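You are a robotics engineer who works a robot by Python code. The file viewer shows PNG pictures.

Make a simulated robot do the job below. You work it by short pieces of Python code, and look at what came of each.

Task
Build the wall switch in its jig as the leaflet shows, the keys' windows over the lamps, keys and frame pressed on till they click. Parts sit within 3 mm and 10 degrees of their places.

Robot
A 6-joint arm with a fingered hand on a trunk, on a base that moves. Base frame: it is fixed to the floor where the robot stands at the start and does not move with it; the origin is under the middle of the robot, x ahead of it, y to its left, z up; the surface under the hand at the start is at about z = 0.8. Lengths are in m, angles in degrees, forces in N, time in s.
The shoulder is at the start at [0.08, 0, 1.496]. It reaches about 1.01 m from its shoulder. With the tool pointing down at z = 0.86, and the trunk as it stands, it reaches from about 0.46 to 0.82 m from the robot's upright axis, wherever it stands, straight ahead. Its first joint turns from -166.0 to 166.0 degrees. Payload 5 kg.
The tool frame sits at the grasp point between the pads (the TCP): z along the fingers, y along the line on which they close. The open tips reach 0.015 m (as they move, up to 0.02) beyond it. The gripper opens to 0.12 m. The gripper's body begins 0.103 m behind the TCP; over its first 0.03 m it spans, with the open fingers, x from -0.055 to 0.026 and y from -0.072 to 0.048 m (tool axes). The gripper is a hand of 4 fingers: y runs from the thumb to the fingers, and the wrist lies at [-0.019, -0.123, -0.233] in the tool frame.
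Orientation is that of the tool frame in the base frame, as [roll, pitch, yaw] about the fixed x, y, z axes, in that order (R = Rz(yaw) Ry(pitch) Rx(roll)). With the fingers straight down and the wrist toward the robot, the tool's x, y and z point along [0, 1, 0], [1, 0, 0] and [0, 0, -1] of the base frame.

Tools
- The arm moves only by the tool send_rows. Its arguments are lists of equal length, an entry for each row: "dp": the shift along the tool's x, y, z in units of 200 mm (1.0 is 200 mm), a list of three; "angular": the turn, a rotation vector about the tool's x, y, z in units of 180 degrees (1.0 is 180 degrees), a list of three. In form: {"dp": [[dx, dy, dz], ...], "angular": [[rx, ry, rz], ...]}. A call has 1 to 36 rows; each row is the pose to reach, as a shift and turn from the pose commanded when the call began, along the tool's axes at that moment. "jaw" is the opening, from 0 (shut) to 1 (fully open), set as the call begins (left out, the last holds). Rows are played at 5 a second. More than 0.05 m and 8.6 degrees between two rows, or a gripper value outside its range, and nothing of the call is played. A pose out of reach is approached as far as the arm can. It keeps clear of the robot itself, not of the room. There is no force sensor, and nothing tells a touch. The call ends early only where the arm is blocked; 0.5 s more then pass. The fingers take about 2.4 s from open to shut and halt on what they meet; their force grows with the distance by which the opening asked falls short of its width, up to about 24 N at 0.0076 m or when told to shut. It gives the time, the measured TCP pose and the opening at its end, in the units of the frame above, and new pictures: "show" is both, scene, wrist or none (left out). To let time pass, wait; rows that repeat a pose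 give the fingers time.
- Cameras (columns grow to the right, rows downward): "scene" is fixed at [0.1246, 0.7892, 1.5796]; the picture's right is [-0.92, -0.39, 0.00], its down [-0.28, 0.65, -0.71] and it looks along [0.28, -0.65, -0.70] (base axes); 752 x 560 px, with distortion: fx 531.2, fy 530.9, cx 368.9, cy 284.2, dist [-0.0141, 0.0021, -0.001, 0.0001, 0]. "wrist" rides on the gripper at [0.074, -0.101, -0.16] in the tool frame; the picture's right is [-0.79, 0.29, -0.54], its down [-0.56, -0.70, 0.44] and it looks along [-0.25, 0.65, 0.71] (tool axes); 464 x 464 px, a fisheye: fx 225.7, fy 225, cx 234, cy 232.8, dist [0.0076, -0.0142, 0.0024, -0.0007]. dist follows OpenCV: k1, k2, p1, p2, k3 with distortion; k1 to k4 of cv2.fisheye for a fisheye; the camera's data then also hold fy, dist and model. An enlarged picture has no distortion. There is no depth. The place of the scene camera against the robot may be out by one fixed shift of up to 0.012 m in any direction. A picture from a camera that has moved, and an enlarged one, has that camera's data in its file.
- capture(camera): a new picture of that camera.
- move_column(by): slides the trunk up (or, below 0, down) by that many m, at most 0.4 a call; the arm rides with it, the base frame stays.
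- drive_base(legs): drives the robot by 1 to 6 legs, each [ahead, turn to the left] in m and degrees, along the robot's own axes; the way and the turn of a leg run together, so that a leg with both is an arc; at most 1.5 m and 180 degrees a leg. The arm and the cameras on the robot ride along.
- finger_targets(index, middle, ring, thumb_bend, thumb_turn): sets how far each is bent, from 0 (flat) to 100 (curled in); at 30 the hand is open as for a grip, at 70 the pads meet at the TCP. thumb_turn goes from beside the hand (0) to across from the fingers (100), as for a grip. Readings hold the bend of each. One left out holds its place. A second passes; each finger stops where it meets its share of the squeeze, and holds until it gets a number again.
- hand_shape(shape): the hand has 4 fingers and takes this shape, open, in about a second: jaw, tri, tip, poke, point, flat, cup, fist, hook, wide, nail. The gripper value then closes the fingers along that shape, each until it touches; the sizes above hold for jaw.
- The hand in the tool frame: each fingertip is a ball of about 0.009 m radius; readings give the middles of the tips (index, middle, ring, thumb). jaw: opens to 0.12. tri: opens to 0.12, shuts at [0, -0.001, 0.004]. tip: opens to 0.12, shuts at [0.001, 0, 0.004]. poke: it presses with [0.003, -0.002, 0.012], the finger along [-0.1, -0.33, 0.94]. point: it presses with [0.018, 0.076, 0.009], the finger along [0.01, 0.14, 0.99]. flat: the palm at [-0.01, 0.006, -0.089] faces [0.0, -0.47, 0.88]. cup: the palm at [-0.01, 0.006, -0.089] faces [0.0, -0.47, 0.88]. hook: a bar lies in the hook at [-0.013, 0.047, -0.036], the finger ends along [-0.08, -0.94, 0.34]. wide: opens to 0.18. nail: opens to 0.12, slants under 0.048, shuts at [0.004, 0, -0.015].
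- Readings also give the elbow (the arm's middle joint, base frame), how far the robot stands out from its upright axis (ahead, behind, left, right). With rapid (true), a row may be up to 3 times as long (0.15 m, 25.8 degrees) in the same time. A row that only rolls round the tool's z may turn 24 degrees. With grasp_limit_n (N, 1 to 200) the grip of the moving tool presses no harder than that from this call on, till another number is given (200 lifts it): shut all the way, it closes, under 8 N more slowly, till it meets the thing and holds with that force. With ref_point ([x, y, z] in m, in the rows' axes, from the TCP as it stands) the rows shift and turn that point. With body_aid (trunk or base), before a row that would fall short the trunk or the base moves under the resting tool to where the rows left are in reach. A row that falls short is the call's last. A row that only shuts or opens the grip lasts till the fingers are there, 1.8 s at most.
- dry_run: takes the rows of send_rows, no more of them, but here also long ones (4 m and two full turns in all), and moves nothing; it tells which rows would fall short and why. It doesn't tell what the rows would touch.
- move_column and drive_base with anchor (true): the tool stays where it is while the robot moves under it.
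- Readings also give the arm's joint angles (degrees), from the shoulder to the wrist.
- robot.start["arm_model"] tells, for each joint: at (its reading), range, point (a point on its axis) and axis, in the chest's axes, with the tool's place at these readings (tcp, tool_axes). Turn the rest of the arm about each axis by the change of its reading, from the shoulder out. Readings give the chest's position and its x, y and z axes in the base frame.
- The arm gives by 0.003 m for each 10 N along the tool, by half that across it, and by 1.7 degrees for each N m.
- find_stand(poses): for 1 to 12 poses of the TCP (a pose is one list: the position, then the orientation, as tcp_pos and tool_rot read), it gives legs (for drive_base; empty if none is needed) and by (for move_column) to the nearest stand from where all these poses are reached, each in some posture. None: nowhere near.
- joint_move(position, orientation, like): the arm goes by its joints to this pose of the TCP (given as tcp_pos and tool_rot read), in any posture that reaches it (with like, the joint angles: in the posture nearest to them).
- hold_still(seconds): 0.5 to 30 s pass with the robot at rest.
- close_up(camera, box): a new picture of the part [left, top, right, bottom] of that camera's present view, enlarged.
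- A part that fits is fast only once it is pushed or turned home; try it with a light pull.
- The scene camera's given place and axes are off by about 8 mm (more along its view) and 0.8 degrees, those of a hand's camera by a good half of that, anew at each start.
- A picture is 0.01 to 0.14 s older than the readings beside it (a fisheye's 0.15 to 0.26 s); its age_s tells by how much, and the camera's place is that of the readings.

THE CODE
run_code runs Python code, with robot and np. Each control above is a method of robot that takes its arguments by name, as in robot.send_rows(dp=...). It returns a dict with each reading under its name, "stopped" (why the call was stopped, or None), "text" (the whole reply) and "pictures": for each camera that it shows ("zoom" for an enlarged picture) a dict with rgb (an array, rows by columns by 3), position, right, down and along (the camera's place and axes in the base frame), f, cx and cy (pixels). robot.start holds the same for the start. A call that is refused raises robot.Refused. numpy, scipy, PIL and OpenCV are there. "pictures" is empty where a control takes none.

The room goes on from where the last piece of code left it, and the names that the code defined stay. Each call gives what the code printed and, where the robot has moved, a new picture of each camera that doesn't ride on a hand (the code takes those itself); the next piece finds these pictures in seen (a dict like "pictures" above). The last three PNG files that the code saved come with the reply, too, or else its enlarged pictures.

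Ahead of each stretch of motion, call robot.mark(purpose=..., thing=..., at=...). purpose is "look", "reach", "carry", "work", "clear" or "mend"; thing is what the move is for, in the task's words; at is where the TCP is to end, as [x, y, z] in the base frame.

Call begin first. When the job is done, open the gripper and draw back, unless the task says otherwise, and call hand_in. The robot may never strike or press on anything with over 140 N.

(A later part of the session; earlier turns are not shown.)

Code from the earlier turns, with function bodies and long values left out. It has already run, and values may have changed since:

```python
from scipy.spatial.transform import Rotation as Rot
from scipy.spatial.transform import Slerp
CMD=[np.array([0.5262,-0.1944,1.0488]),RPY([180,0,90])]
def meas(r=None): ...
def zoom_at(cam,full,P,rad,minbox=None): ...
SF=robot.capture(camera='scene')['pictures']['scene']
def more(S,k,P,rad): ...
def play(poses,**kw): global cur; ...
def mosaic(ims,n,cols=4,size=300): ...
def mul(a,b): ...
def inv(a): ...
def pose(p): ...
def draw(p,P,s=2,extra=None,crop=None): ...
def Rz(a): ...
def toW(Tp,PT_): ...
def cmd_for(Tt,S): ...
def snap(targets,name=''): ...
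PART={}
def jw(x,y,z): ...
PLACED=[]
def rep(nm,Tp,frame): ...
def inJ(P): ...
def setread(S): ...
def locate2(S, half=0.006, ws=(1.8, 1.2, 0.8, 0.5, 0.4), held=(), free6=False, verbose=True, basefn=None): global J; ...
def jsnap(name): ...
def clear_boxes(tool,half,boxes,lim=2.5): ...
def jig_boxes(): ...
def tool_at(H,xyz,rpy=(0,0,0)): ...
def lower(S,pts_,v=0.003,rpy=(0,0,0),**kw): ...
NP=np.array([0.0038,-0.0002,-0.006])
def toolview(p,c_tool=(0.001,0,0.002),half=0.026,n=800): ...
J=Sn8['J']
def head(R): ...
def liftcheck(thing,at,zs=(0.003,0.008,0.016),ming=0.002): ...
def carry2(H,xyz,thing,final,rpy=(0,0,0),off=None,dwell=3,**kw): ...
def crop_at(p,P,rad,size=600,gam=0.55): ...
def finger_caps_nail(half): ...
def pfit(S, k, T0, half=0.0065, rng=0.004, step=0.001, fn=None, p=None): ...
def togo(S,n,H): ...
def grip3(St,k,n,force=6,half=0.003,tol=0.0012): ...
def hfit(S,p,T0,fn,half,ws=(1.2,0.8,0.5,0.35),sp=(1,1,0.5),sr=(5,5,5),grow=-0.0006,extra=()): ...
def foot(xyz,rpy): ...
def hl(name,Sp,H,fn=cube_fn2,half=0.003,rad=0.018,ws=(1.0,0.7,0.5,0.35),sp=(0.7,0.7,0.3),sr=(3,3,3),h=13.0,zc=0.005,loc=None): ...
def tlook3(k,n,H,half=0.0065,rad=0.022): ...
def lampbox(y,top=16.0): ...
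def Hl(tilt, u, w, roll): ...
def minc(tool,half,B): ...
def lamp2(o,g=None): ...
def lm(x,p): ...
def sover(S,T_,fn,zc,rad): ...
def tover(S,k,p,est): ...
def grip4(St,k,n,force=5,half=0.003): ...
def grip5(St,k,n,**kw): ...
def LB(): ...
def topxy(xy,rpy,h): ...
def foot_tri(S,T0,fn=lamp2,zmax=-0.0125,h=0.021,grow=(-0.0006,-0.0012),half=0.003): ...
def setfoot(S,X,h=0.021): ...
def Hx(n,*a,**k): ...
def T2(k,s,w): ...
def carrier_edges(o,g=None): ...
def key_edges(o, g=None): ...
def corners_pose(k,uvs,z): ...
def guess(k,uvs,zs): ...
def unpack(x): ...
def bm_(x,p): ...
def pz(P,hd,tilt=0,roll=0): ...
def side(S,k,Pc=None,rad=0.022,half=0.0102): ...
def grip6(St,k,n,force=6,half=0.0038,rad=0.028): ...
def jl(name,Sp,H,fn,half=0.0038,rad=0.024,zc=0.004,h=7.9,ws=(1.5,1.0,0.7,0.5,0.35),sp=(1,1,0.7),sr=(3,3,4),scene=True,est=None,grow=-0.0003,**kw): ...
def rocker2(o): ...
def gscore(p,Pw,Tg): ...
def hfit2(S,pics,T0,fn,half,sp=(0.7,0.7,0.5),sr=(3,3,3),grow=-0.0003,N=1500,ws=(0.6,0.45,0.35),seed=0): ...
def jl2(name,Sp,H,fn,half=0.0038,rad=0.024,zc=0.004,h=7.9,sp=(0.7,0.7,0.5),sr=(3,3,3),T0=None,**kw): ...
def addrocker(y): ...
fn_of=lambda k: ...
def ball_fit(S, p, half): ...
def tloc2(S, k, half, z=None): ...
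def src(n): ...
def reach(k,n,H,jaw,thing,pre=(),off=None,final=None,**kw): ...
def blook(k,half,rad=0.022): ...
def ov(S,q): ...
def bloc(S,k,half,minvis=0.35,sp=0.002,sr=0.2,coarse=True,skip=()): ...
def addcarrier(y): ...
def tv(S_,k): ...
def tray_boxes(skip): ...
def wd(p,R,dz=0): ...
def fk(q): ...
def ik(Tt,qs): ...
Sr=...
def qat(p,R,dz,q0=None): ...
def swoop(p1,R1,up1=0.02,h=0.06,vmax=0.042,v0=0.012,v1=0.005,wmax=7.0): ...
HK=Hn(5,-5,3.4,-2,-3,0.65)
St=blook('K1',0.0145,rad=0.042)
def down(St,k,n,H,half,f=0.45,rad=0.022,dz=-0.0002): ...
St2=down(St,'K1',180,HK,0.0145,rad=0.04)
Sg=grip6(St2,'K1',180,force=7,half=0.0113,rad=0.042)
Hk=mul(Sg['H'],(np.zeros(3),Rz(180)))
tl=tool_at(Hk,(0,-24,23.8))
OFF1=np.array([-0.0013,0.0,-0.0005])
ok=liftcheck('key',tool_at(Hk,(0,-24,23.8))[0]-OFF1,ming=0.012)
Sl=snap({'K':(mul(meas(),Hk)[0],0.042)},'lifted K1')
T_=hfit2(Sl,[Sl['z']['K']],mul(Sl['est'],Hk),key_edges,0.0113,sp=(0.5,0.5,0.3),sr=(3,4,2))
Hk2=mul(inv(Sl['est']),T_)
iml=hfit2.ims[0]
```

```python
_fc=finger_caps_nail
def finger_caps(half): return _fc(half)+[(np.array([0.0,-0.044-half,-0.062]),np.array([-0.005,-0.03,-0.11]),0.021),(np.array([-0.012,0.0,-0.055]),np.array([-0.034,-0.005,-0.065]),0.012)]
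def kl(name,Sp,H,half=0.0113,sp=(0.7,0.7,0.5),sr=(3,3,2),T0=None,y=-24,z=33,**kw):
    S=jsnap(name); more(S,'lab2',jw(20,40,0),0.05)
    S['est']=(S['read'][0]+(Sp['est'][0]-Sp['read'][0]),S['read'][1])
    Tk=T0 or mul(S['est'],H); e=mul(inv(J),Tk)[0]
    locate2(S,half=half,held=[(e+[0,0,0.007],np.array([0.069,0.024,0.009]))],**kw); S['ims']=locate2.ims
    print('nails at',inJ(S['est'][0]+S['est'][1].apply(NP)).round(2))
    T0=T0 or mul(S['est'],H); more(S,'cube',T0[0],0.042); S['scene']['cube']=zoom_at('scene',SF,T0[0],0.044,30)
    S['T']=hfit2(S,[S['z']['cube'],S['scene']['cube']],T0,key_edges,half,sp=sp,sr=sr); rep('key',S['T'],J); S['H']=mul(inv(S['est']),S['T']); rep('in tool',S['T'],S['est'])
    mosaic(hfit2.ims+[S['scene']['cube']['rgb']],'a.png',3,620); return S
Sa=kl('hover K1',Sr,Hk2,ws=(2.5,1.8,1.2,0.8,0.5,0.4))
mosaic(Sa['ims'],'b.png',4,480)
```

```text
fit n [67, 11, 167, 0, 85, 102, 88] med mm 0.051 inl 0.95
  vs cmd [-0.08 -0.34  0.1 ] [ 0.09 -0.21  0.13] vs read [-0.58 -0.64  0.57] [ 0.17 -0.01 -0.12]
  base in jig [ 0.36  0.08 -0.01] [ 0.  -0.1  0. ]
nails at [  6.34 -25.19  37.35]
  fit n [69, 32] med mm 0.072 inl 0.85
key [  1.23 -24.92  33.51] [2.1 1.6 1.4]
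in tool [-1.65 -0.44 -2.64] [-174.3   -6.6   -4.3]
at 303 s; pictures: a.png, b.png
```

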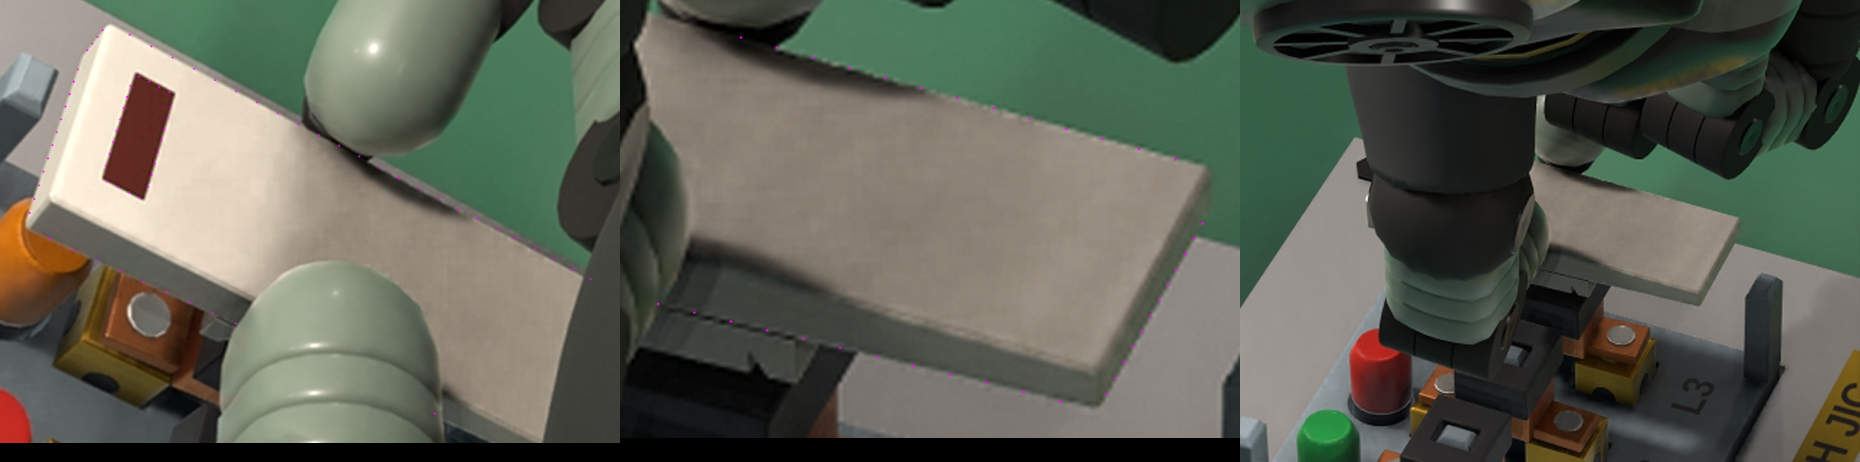

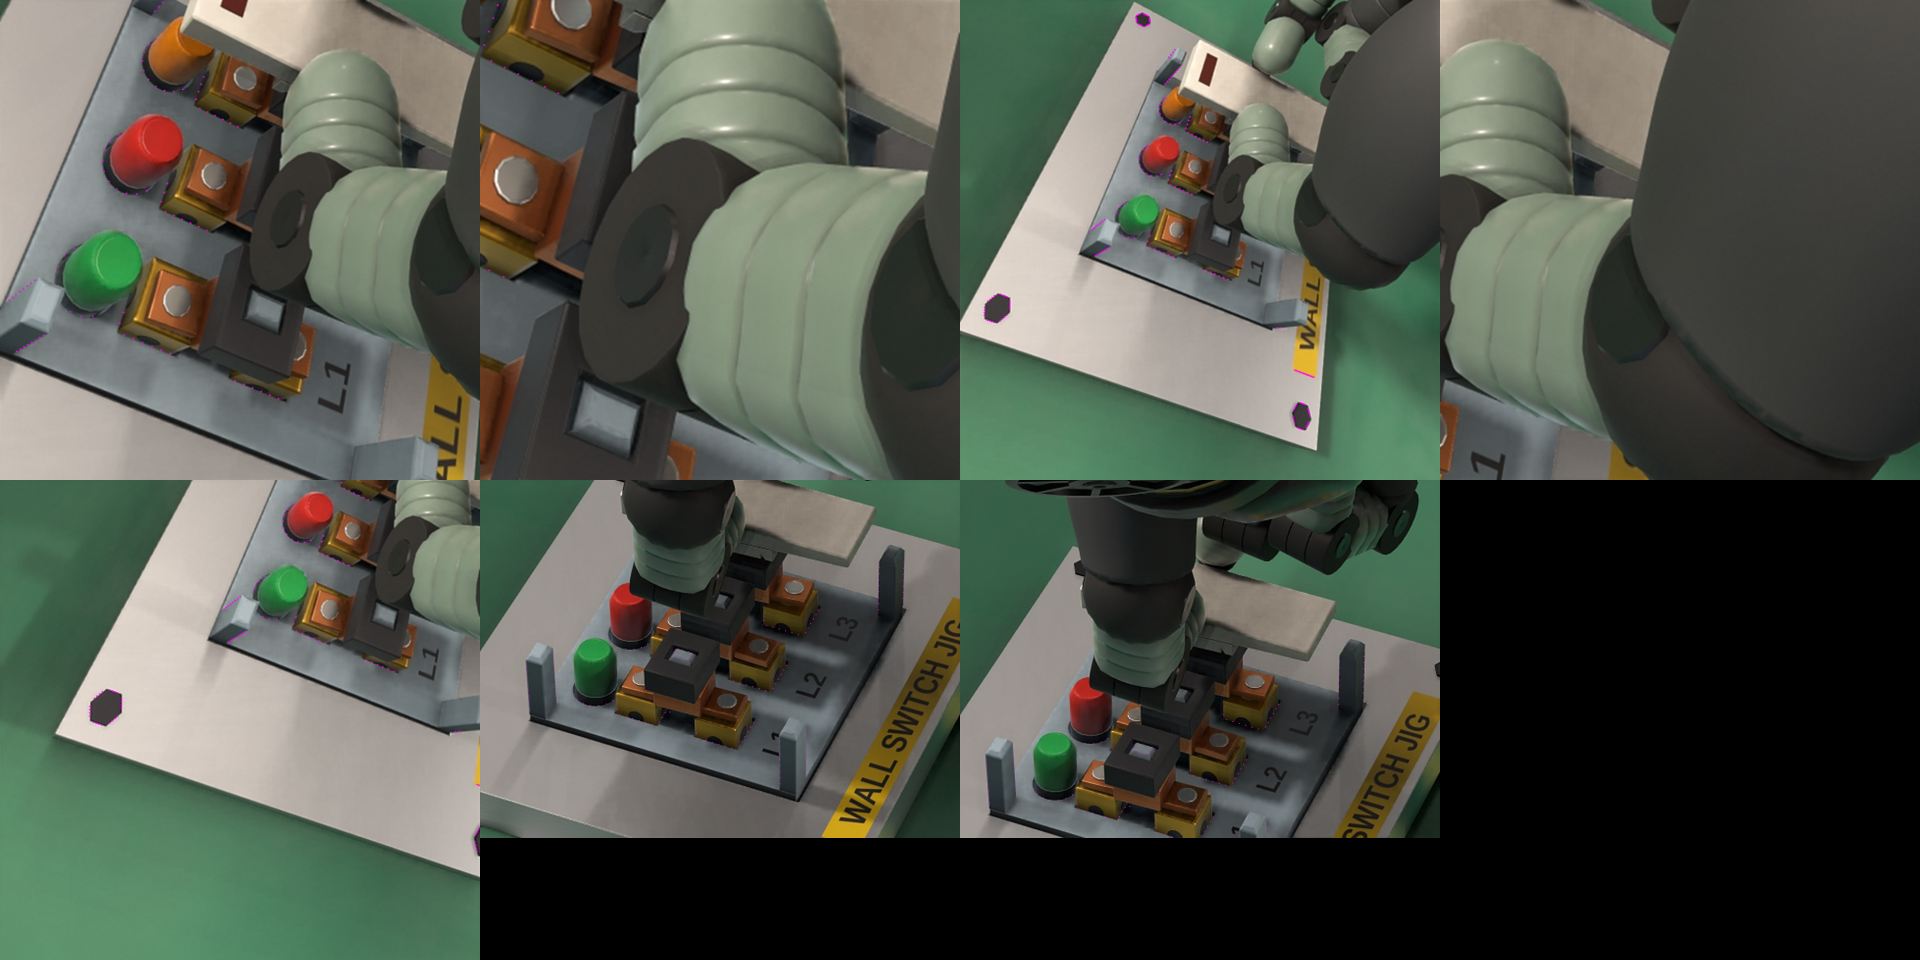

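```python
def overl(p,T_,s=2,fn=key_edges): return draw(p,toW(T_,fn(T_[1].inv().apply(pose(p)[0]-T_[0])))[0],s,crop=40)
T_=hfit2(Sa,[Sa['z']['cube']],mul(Sa['est'],Hk2),key_edges,0.0113,sp=(0.5,0.5,0.3),sr=(3,4,2)); rep('wrist only: in tool',T_,Sa['est']); rep('key',T_,J)
Ts=hfit2(Sa,[Sa['scene']['cube']],T_,key_edges,0.0113,sp=(0.7,0.7,0.3),sr=(1,1,1)); rep('scene only',Ts,J)
A=toolview(Sl['z']['K'],(0.0,0,-0.006),0.036,700); B=toolview(Sa['z']['cube'],(0.0,0,-0.006),0.036,700)
D=np.stack([A.mean(2),B.mean(2),B.mean(2)],2).astype(np.uint8)
mosaic([D,overl(Sa['scene']['cube'],T_,3)],'a.png',2,950)
```

```text
fit n [67] med mm 0.046 inl 0.97
wrist only: in tool [-1.33 -1.26 -3.64] [-174.4   -6.6   -3.9]
key [  1.49 -24.06  34.48] [2.  1.7 1.1]
  fit n [35] med mm 0.027 inl 0.95
scene only [  0.73 -23.78  34.43] [2.2 2.1 1.7]
at 303 s; pictures: a.png
```

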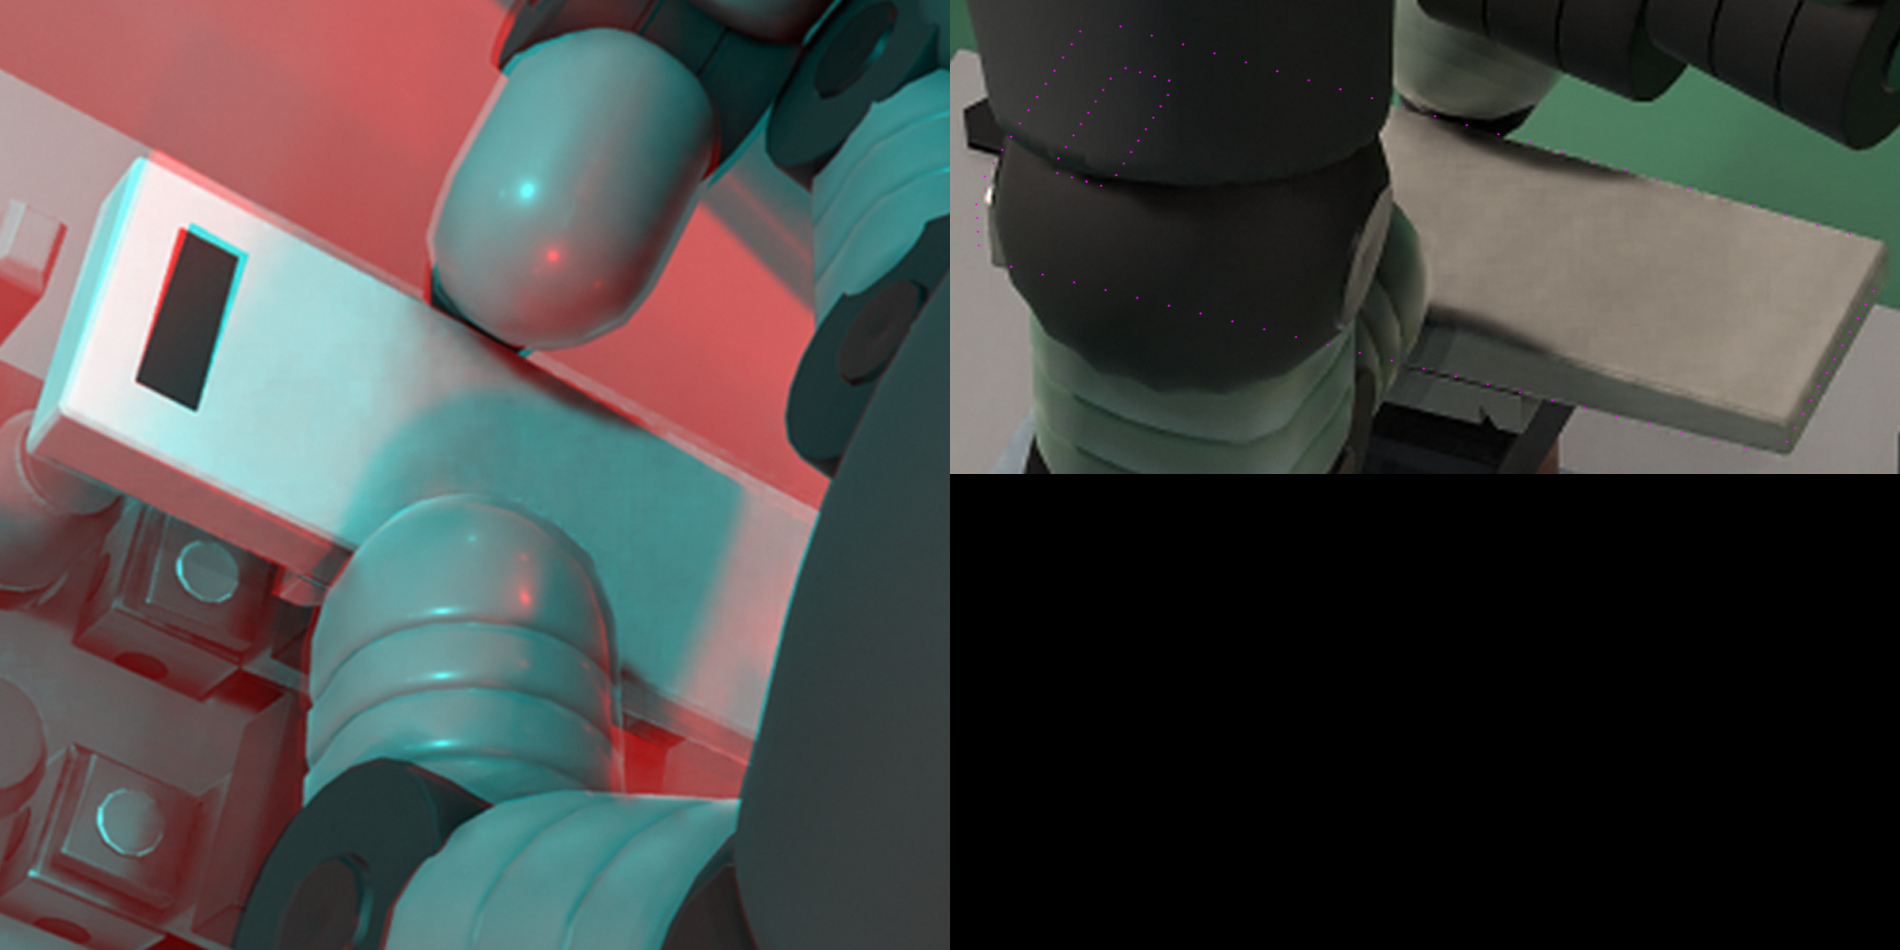

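```python
Sa['T']=(jw(1.15,-24.8,33.5),Sa['T'][1]); Sa['H']=mul(inv(Sa['est']),Sa['T'])
tl=tool_at(Sa['H'],(-0.3,-24,23.8)); print(head(tl[1]),clear_boxes(tl,0.0113,jig_boxes(),lim=4),clear_boxes(tl,0.0145,jig_boxes(),lim=4))
r=lower(Sa,[(-0.3,-24,30.5),(-0.3,-24,27.6),(-0.3,-24,24.6)],v=0.0035,rpy=(0.3,0,0))
print(cur['chest position'])
Sb=kl('down K1',Sa,Sa['H'])
```

```text
356.9 {'post1': (2.1, 'tnail'), 'placed16': (1.3, 'tnail'), 'placed15': (3.2, 'tnail')} {'post1': (1.9, 'tnail'), 'placed16': (1.0, 'tnail')}
t 304.3 tcp [0.4408 0.0751 0.8371] rot [175.0, -6.5, -2.5] err mm [ 1.4  0.4 -0.6] deg [0.03 0.32 0.11] gap 0.0165 tips [[0.0049, 0.0173, -0.0148], [0.0025, -0.0189, -0.017]] stopped None
[-0.0599, 0.0005, 1.4868]
  fit n [68, 9, 153, 0, 78, 86, 89] med mm 0.057 inl 0.88
  vs cmd [-0.01 -0.25 -0.06] [0.27 0.19 0.03] vs read [-0.71 -0.46 -0.23] [ 0.24 -0.1  -0.03]
  base in jig [ 0.23 -0.03 -0.21] [ 0.  -0.3 -0.1]
nails at [  5.17 -24.21  28.62]
  fit n [67, 33] med mm 0.047 inl 0.97
key [  0.06 -24.27  24.3 ] [ 0.5 -0.1  0.5]
in tool [-1.74 -0.13 -2.25] [-174.2   -5.9   -4.7]
at 304 s; pictures: scene, a.png
```

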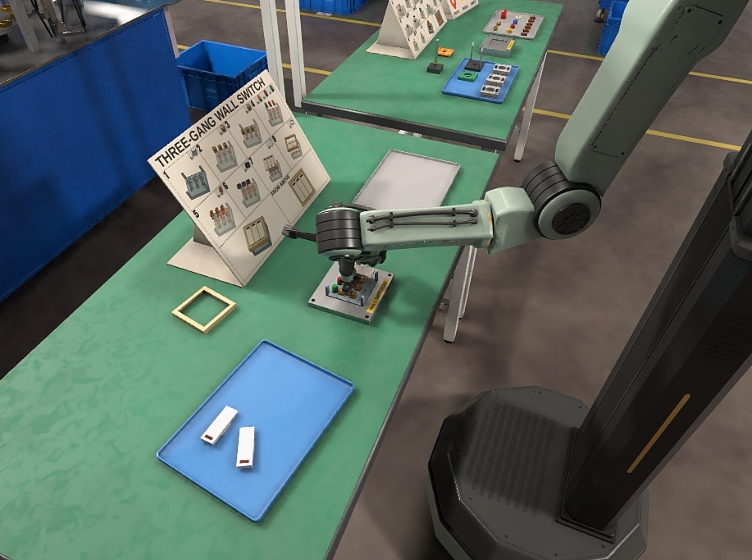

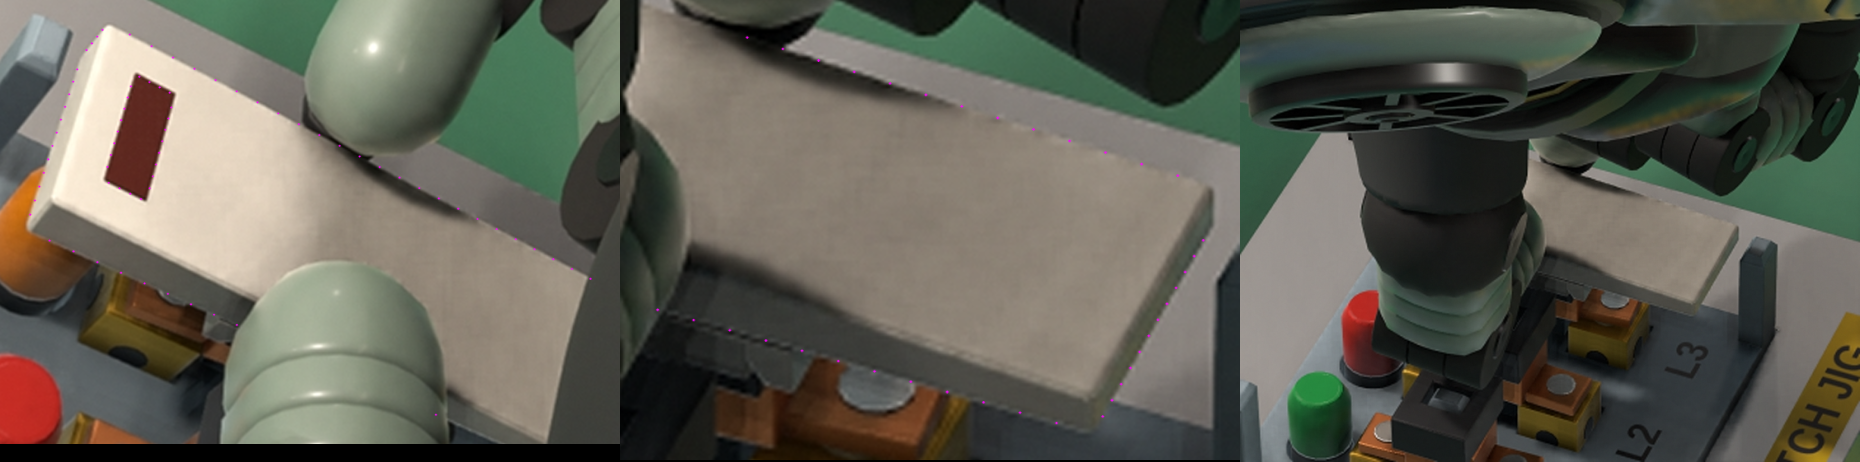

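```python
robot.mark(purpose='clear',thing='key',at=CMD[0].round(4).tolist())
r=play([(CMD[0],CMD[1])],jaw=0.195)
Sr=kl('released K1',Sb,Sb['H'],half=0.0145,T0=(jw(-0.1,-24.1,24.0),J[1]),sr=(1.5,1.5,1.5))
```

```text
t 305.8 tcp [0.4407 0.075  0.8369] rot [175.1, -6.5, -2.5] err mm [ 1.3  0.3 -0.8] deg [0.13 0.31 0.12] gap 0.0246 tips [[0.0042, 0.0207, -0.0154], [0.0014, -0.022, -0.0162]] stopped None
  fit n [59, 7, 147, 0, 73, 90, 86] med mm 0.049 inl 0.94
  vs cmd [-0.16 -0.44 -0.36] [0.27 0.25 0.04] vs read [-0.68 -0.7  -0.3 ] [ 0.19 -0.05 -0.02]
  base in jig [-0.04 -0.09 -0.08] [ 0.  -0.  -0.5]
nails at [  5.31 -24.31  28.2 ]
  fit n [71, 34] med mm 0.032 inl 0.95
key [ -0.01 -23.7   24.79] [ 0.3 -0.2  0.3]
in tool [-1.9  -0.74 -3.25] [-174.5   -6.    -4.1]
at 306 s; pictures: scene, a.png
```

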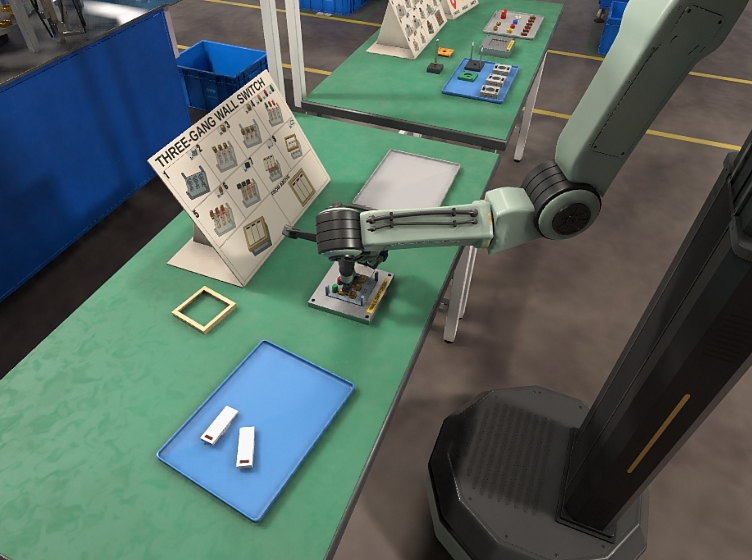

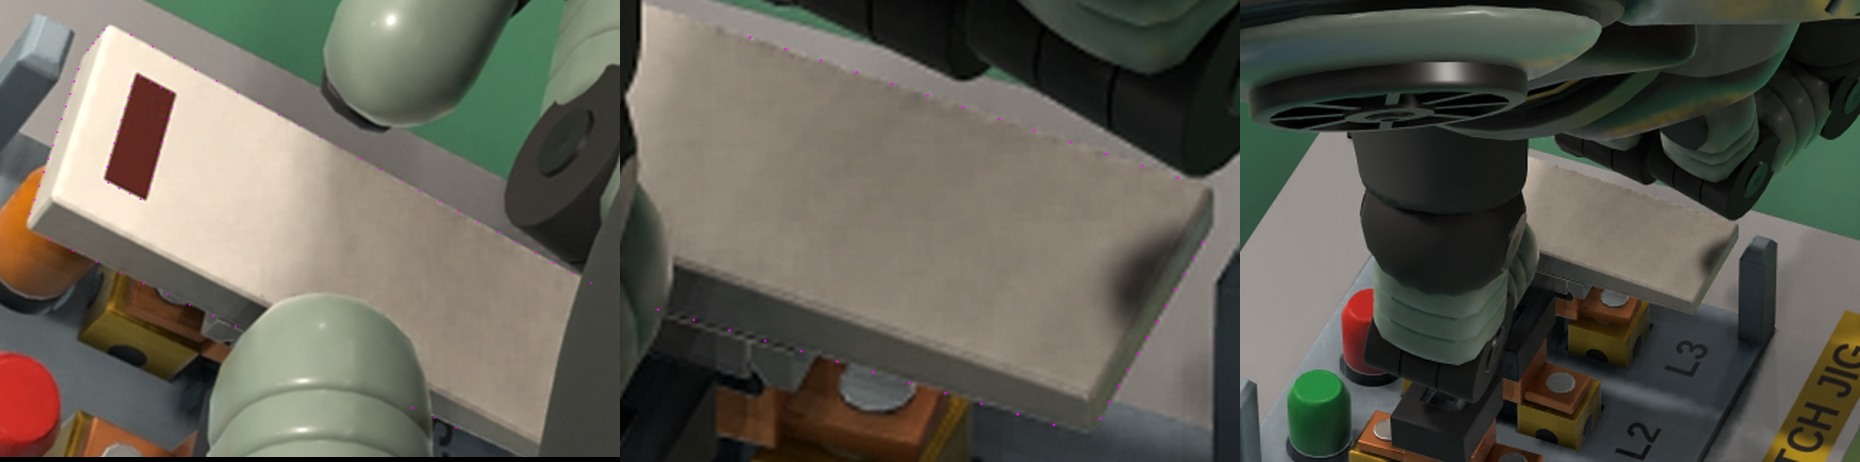

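```python
def keypose(y,z=24.5): return (jw(0,y,z),J[1])
def ptool(y,w,z=24.5,tilt=3.5,roll=-3): return mul(keypose(y,z),inv(Hx(180,tilt,-0.5,w,-3.3,roll,-0.5)))
def press(S,y,over=0.010,z=24.5,rise=True):
    Hh_=cmd_for(ptool(y,10.0,z),S); C=cmd_for(ptool(y,7.3,z),S); end=C[0]-[0,0,over]
    robot.mark(purpose='work',thing='key',at=end.round(4).tolist())
    if rise: play([(np.r_[CMD[0][:2],Hh_[0][2]],CMD[1])])
    P=[((CMD[0]+Hh_[0])/2,Slerp([0,1],Rot.concatenate([CMD[1],Hh_[1]]))(0.5)),Hh_,Hh_]+[(C[0]+[0,0,0.001]-[0,0,(over+0.001)*f],C[1]) for f in(0,0.2,0.4,0.6,0.8,1,1)]
    r=play(P,jaw=0.0,grasp_limit_n=10); print(r['chest position'],r['bend']); return r
print(clear_boxes(ptool(-24,5.5),0.002,jig_boxes(),lim=6))
r=press(Sr,-24)
Sp=kl('pressed K1',Sr,None,half=0.002,T0=(jw(0,-24,24.2),J[1]),sr=(1.5,1.5,1.5))
```

```text
{'post2': (4.9, 'inail'), 'placed15': (4.1, 'inail'), 'placed16': (5.3, 'tnail')}
t 306.4 tcp [0.4383 0.0728 0.8432] rot [175.1, -6.5, -2.5] err mm [-1.1 -1.9 -0.9] deg [0.13 0.31 0.12] gap 0.0241 tips [[0.0042, 0.0207, -0.0154], [0.0014, -0.022, -0.0162]] stopped None
t 308.9 tcp [0.4344 0.0758 0.837 ] rot [176.7, -4.1, -2.8] err mm [0.2 0.2 5.6] deg [-0.06 -0.33 -0.17] gap 0.0 tips [[0.0061, 0.005, -0.0162], [0.0024, -0.0092, -0.0182]] stopped None
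[-0.0612, -0.0001, 1.4877] [76.0, 99.0, 100.0, 52.0, 100.0]
  fit n [75, 9, 180, 0, 104, 103, 100] med mm 0.04 inl 0.94
  vs cmd [0.23 0.16 6.52] [ 0.12 -0.28 -0.14] vs read [-0.74 -0.3   0.22] [0.15 0.1  0.01]
  base in jig [-0.06 -0.03 -0.09] [-0.  -0.  -0.5]
nails at [  0.88 -22.96  28.71]
  fit n [63, 27] med mm 0.033 inl 0.98
key [  0.05 -23.76  24.72] [ 0.4 -0.   0.3]
in tool [ 2.74  0.43 -2.03] [-176.2   -3.8   -3.9]
at 309 s; pictures: scene, a.png
```

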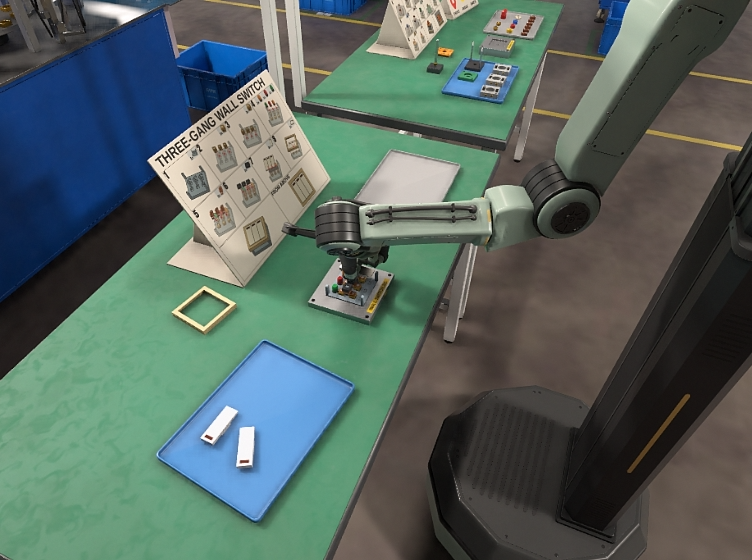

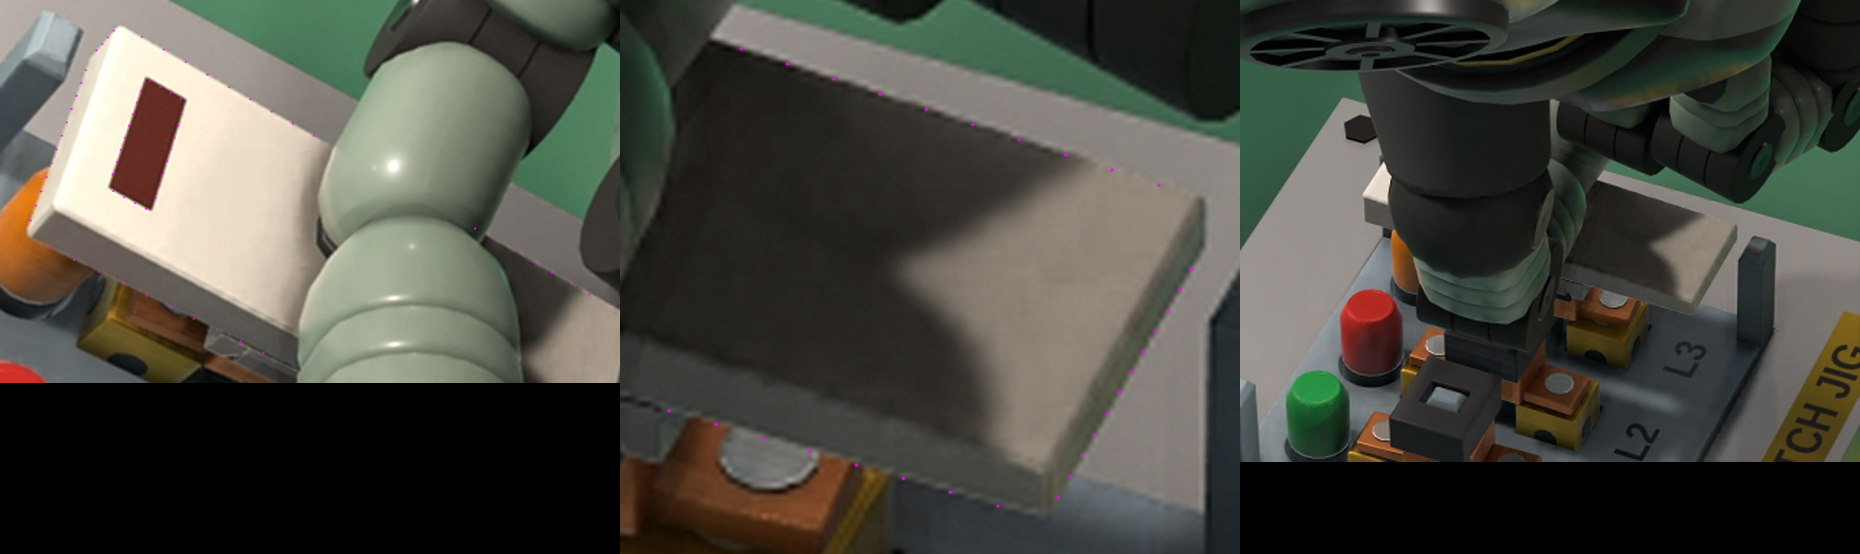

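```python
p0,R0=CMD[0].copy(),CMD[1]
robot.mark(purpose='work',thing='key',at=(p0-[0,0,0.0065]).round(4).tolist())
r=play([(p0-[0,0,z],R0) for z in(0.0022,0.0044,0.0065,0.0065)]); print(r['chest position'],r['bend'])
Sp2=kl('pressed K1 b',Sp,None,half=0.002,T0=(jw(0,-24,24.2),J[1]),sr=(1.5,1.5,1.5))
A=crop_at(Sr['scene']['cube'],jw(-20,-20,22),0.02,700,0.7)[0]; B=crop_at(Sp2['scene']['cube'],jw(-20,-20,22),0.02,700,0.7)[0]
mosaic([A,B],'b.png',2,800)
```

```text
t 309.8 tcp [0.435  0.0774 0.8373] rot [176.8, -4.5, -2.8] err mm [ 0.8  1.8 12.4] deg [ 0.02 -0.73 -0.16] gap 0.0 tips [[0.0063, 0.0049, -0.0168], [0.0024, -0.0092, -0.0182]] stopped None
[-0.0647, -0.0002, 1.4887] [77.0, 100.0, 100.0, 51.0, 100.0]
  fit n [75, 9, 182, 0, 112, 104, 104] med mm 0.043 inl 0.95
  vs cmd [ 0.29  0.16 12.6 ] [ 0.26 -0.72 -0.17] vs read [-0.51 -1.24 -0.16] [0.25 0.04 0.03]
  base in jig [-0.06 -0.03 -0.01] [-0.  -0.  -0.5]
nails at [  0.88 -22.98  28.24]
  fit n [60, 27] med mm 0.038 inl 0.98
key [  0.01 -23.74  24.66] [ 0.5 -0.2  0.3]
in tool [ 2.71  0.44 -2.45] [-176.2   -4.    -4. ]
at 310 s; pictures: scene, a.png, b.png
```

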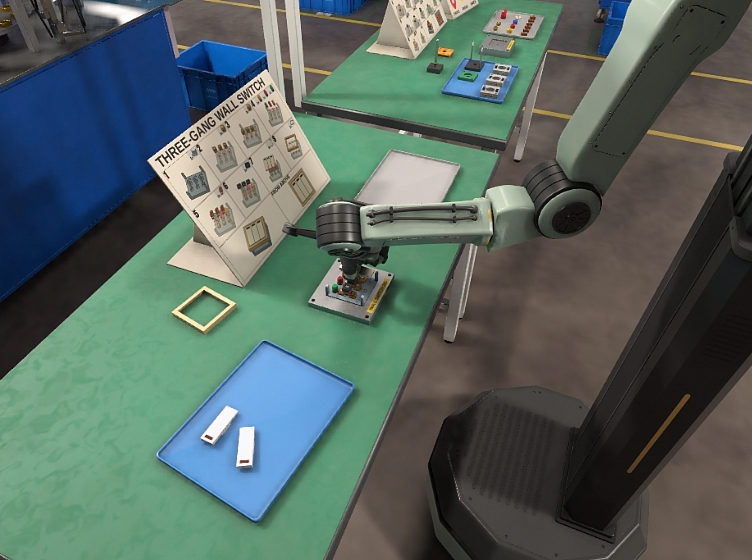

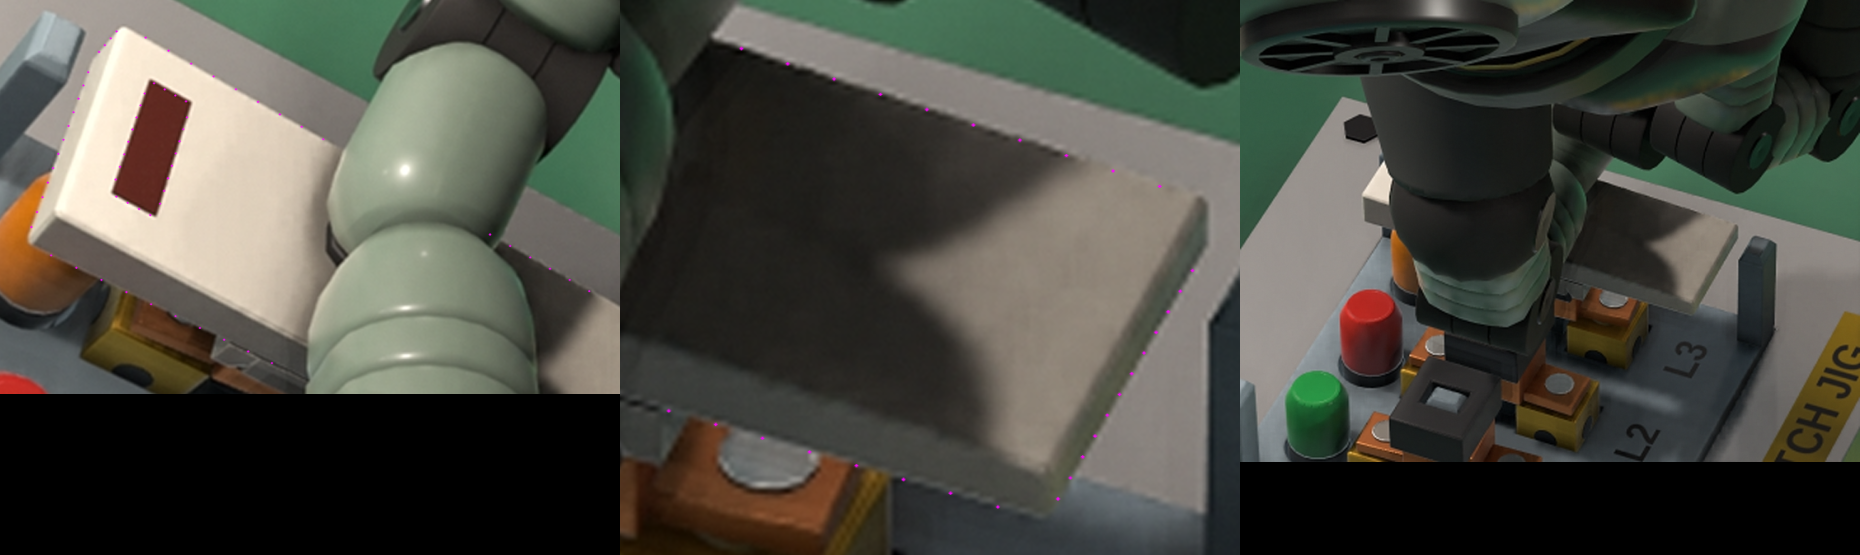

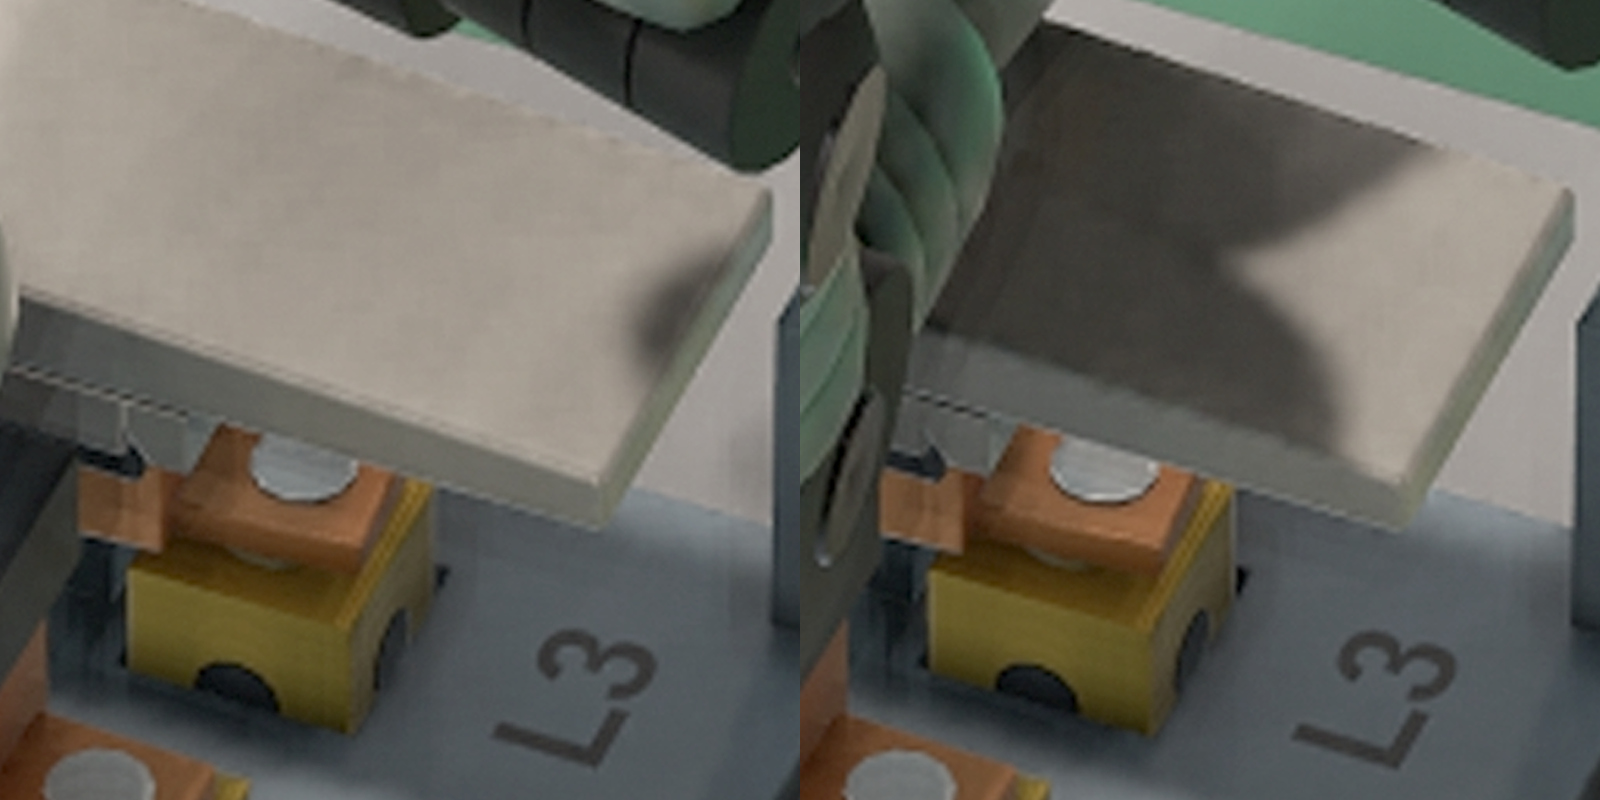

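```python
R0=CMD[1]; p0=CMD[0].copy()
tp=mul(keypose(-23.9,24.7),inv(Hx(180,4,-3.3,3.3,-3,-3,0.65))); Cp=cmd_for(tp,Sr)
print(clear_boxes(tp,0.0145,jig_boxes(),lim=4))
robot.mark(purpose='work',thing='key',at=(Cp[0]+[0,0,0.002]).round(4).tolist())
top=Cp[0][2]+0.0058; print((top-p0[2])*1000)
play([(np.r_[p0[:2],p0[2]+(top-p0[2])*f],R0) for f in(0.3,0.65,1.0)])
h=(np.r_[Cp[0][:2],top],Cp[1])
play([h,h,h,(Cp[0]+[0,0,0.003],Cp[1]),Cp,Cp],jaw=0.195)
r=play([Cp],jaw=0.0,grasp_limit_n=5); print(r['bend'])
Sq=kl('pinched K1',Sr,None,half=0.0113,T0=(jw(0,-23.8,24.7),J[1]),sr=(1.5,1.5,1.5))
r=play([(Cp[0]+[0,0,0.0022],Cp[1])]*3); print(r['chest position'])
J_keep=J
Su=kl('pulled K1',Sq,None,half=0.0113,T0=(jw(0,-23.8,25.7),J[1]),sr=(1.5,1.5,1.5),sp=(0.7,0.7,1.2),free6=True)
A=crop_at(Sq['scene']['base'],jw(-5,0,12),0.05,900,0.7)[0]; B=crop_at(Su['scene']['base'],jw(-5,0,12),0.05,900,0.7)[0]
D=np.stack([A.mean(2),B.mean(2),B.mean(2)],2).astype(np.uint8)
mosaic([B,D],'b.png',2,900)
```

```text
{'placed16': (2.2, 'tnail'), 'post1': (3.2, 'tnail')}
18.54489124689829
t 310.9 tcp [0.4349 0.0763 0.8431] rot [176.7, -3.8, -2.7] err mm [ 0.7  0.7 -0.4] deg [-0.05 -0.03 -0.07] gap 0.0 tips [[0.0063, 0.0033, -0.0148], [0.0022, -0.009, -0.017]] stopped None
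t 312.2 tcp [0.4385 0.0746 0.8362] rot [177.0, -4.2, -2.7] err mm [ 1.4 -0.1 -1.5] deg [ 0.26  0.06 -0.31] gap 0.0239 tips [[0.0045, 0.021, -0.0158], [0.003, -0.0218, -0.017]] stopped None
t 313.3 tcp [0.4384 0.0744 0.8363] rot [177.0, -4.2, -2.7] err mm [ 1.3 -0.3 -1.4] deg [ 0.26  0.06 -0.31] gap 0.0179 tips [[0.0038, 0.0173, -0.0154], [0.0031, -0.0203, -0.0172]] stopped None
[73.0, 96.0, 98.0, 48.0, 100.0]
  fit n [65, 10, 164, 0, 84, 97, 97] med mm 0.05 inl 0.95
  vs cmd [-0.55 -0.8  -1.02] [ 0.3   0.02 -0.32] vs read [-1.37 -0.87 -0.38] [ 0.11 -0.02 -0.03]
  base in jig [-0.26  0.22 -0.03] [ 0.  -0.1 -0.1]
nails at [  2.96 -25.2   27.37]
  fit n [71, 32] med mm 0.038 inl 0.98
key [  0.02 -23.78  24.74] [ 0.2 -0.   0.3]
in tool [ 0.6  -1.55 -3.66] [-176.6   -3.8   -4.3]
t 314.0 tcp [0.4367 0.0743 0.8389] rot [177.0, -4.2, -2.7] err mm [-0.4 -0.4 -1. ] deg [ 0.26  0.06 -0.31] gap 0.0178 tips [[0.0038, 0.0173, -0.0154], [0.0031, -0.0203, -0.0172]] stopped None
[-0.0597, 0.0007, 1.487]
  fit n [68, 11, 166, 0, 81, 93, 90] med mm 0.048 inl 0.94
  vs cmd [-0.56 -0.64 -1.54] [ 0.32  0.02 -0.31] vs read [-0.56  0.02 -0.66] [ 0.16 -0.03 -0.02]
  base in jig [-0.26 -0.08  0.7 ] [-1.2 -0.2 -0. ]
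nails at [  2.95 -25.31  27.81]
  fit n [68, 33] med mm 0.05 inl 0.97
key [  0.03 -23.79  24.84] [0.2 0.  0.3]
in tool [ 0.59 -1.6  -3.29] [-177.7   -3.8   -4.4]
at 314 s; pictures: scene, a.png, b.png
```

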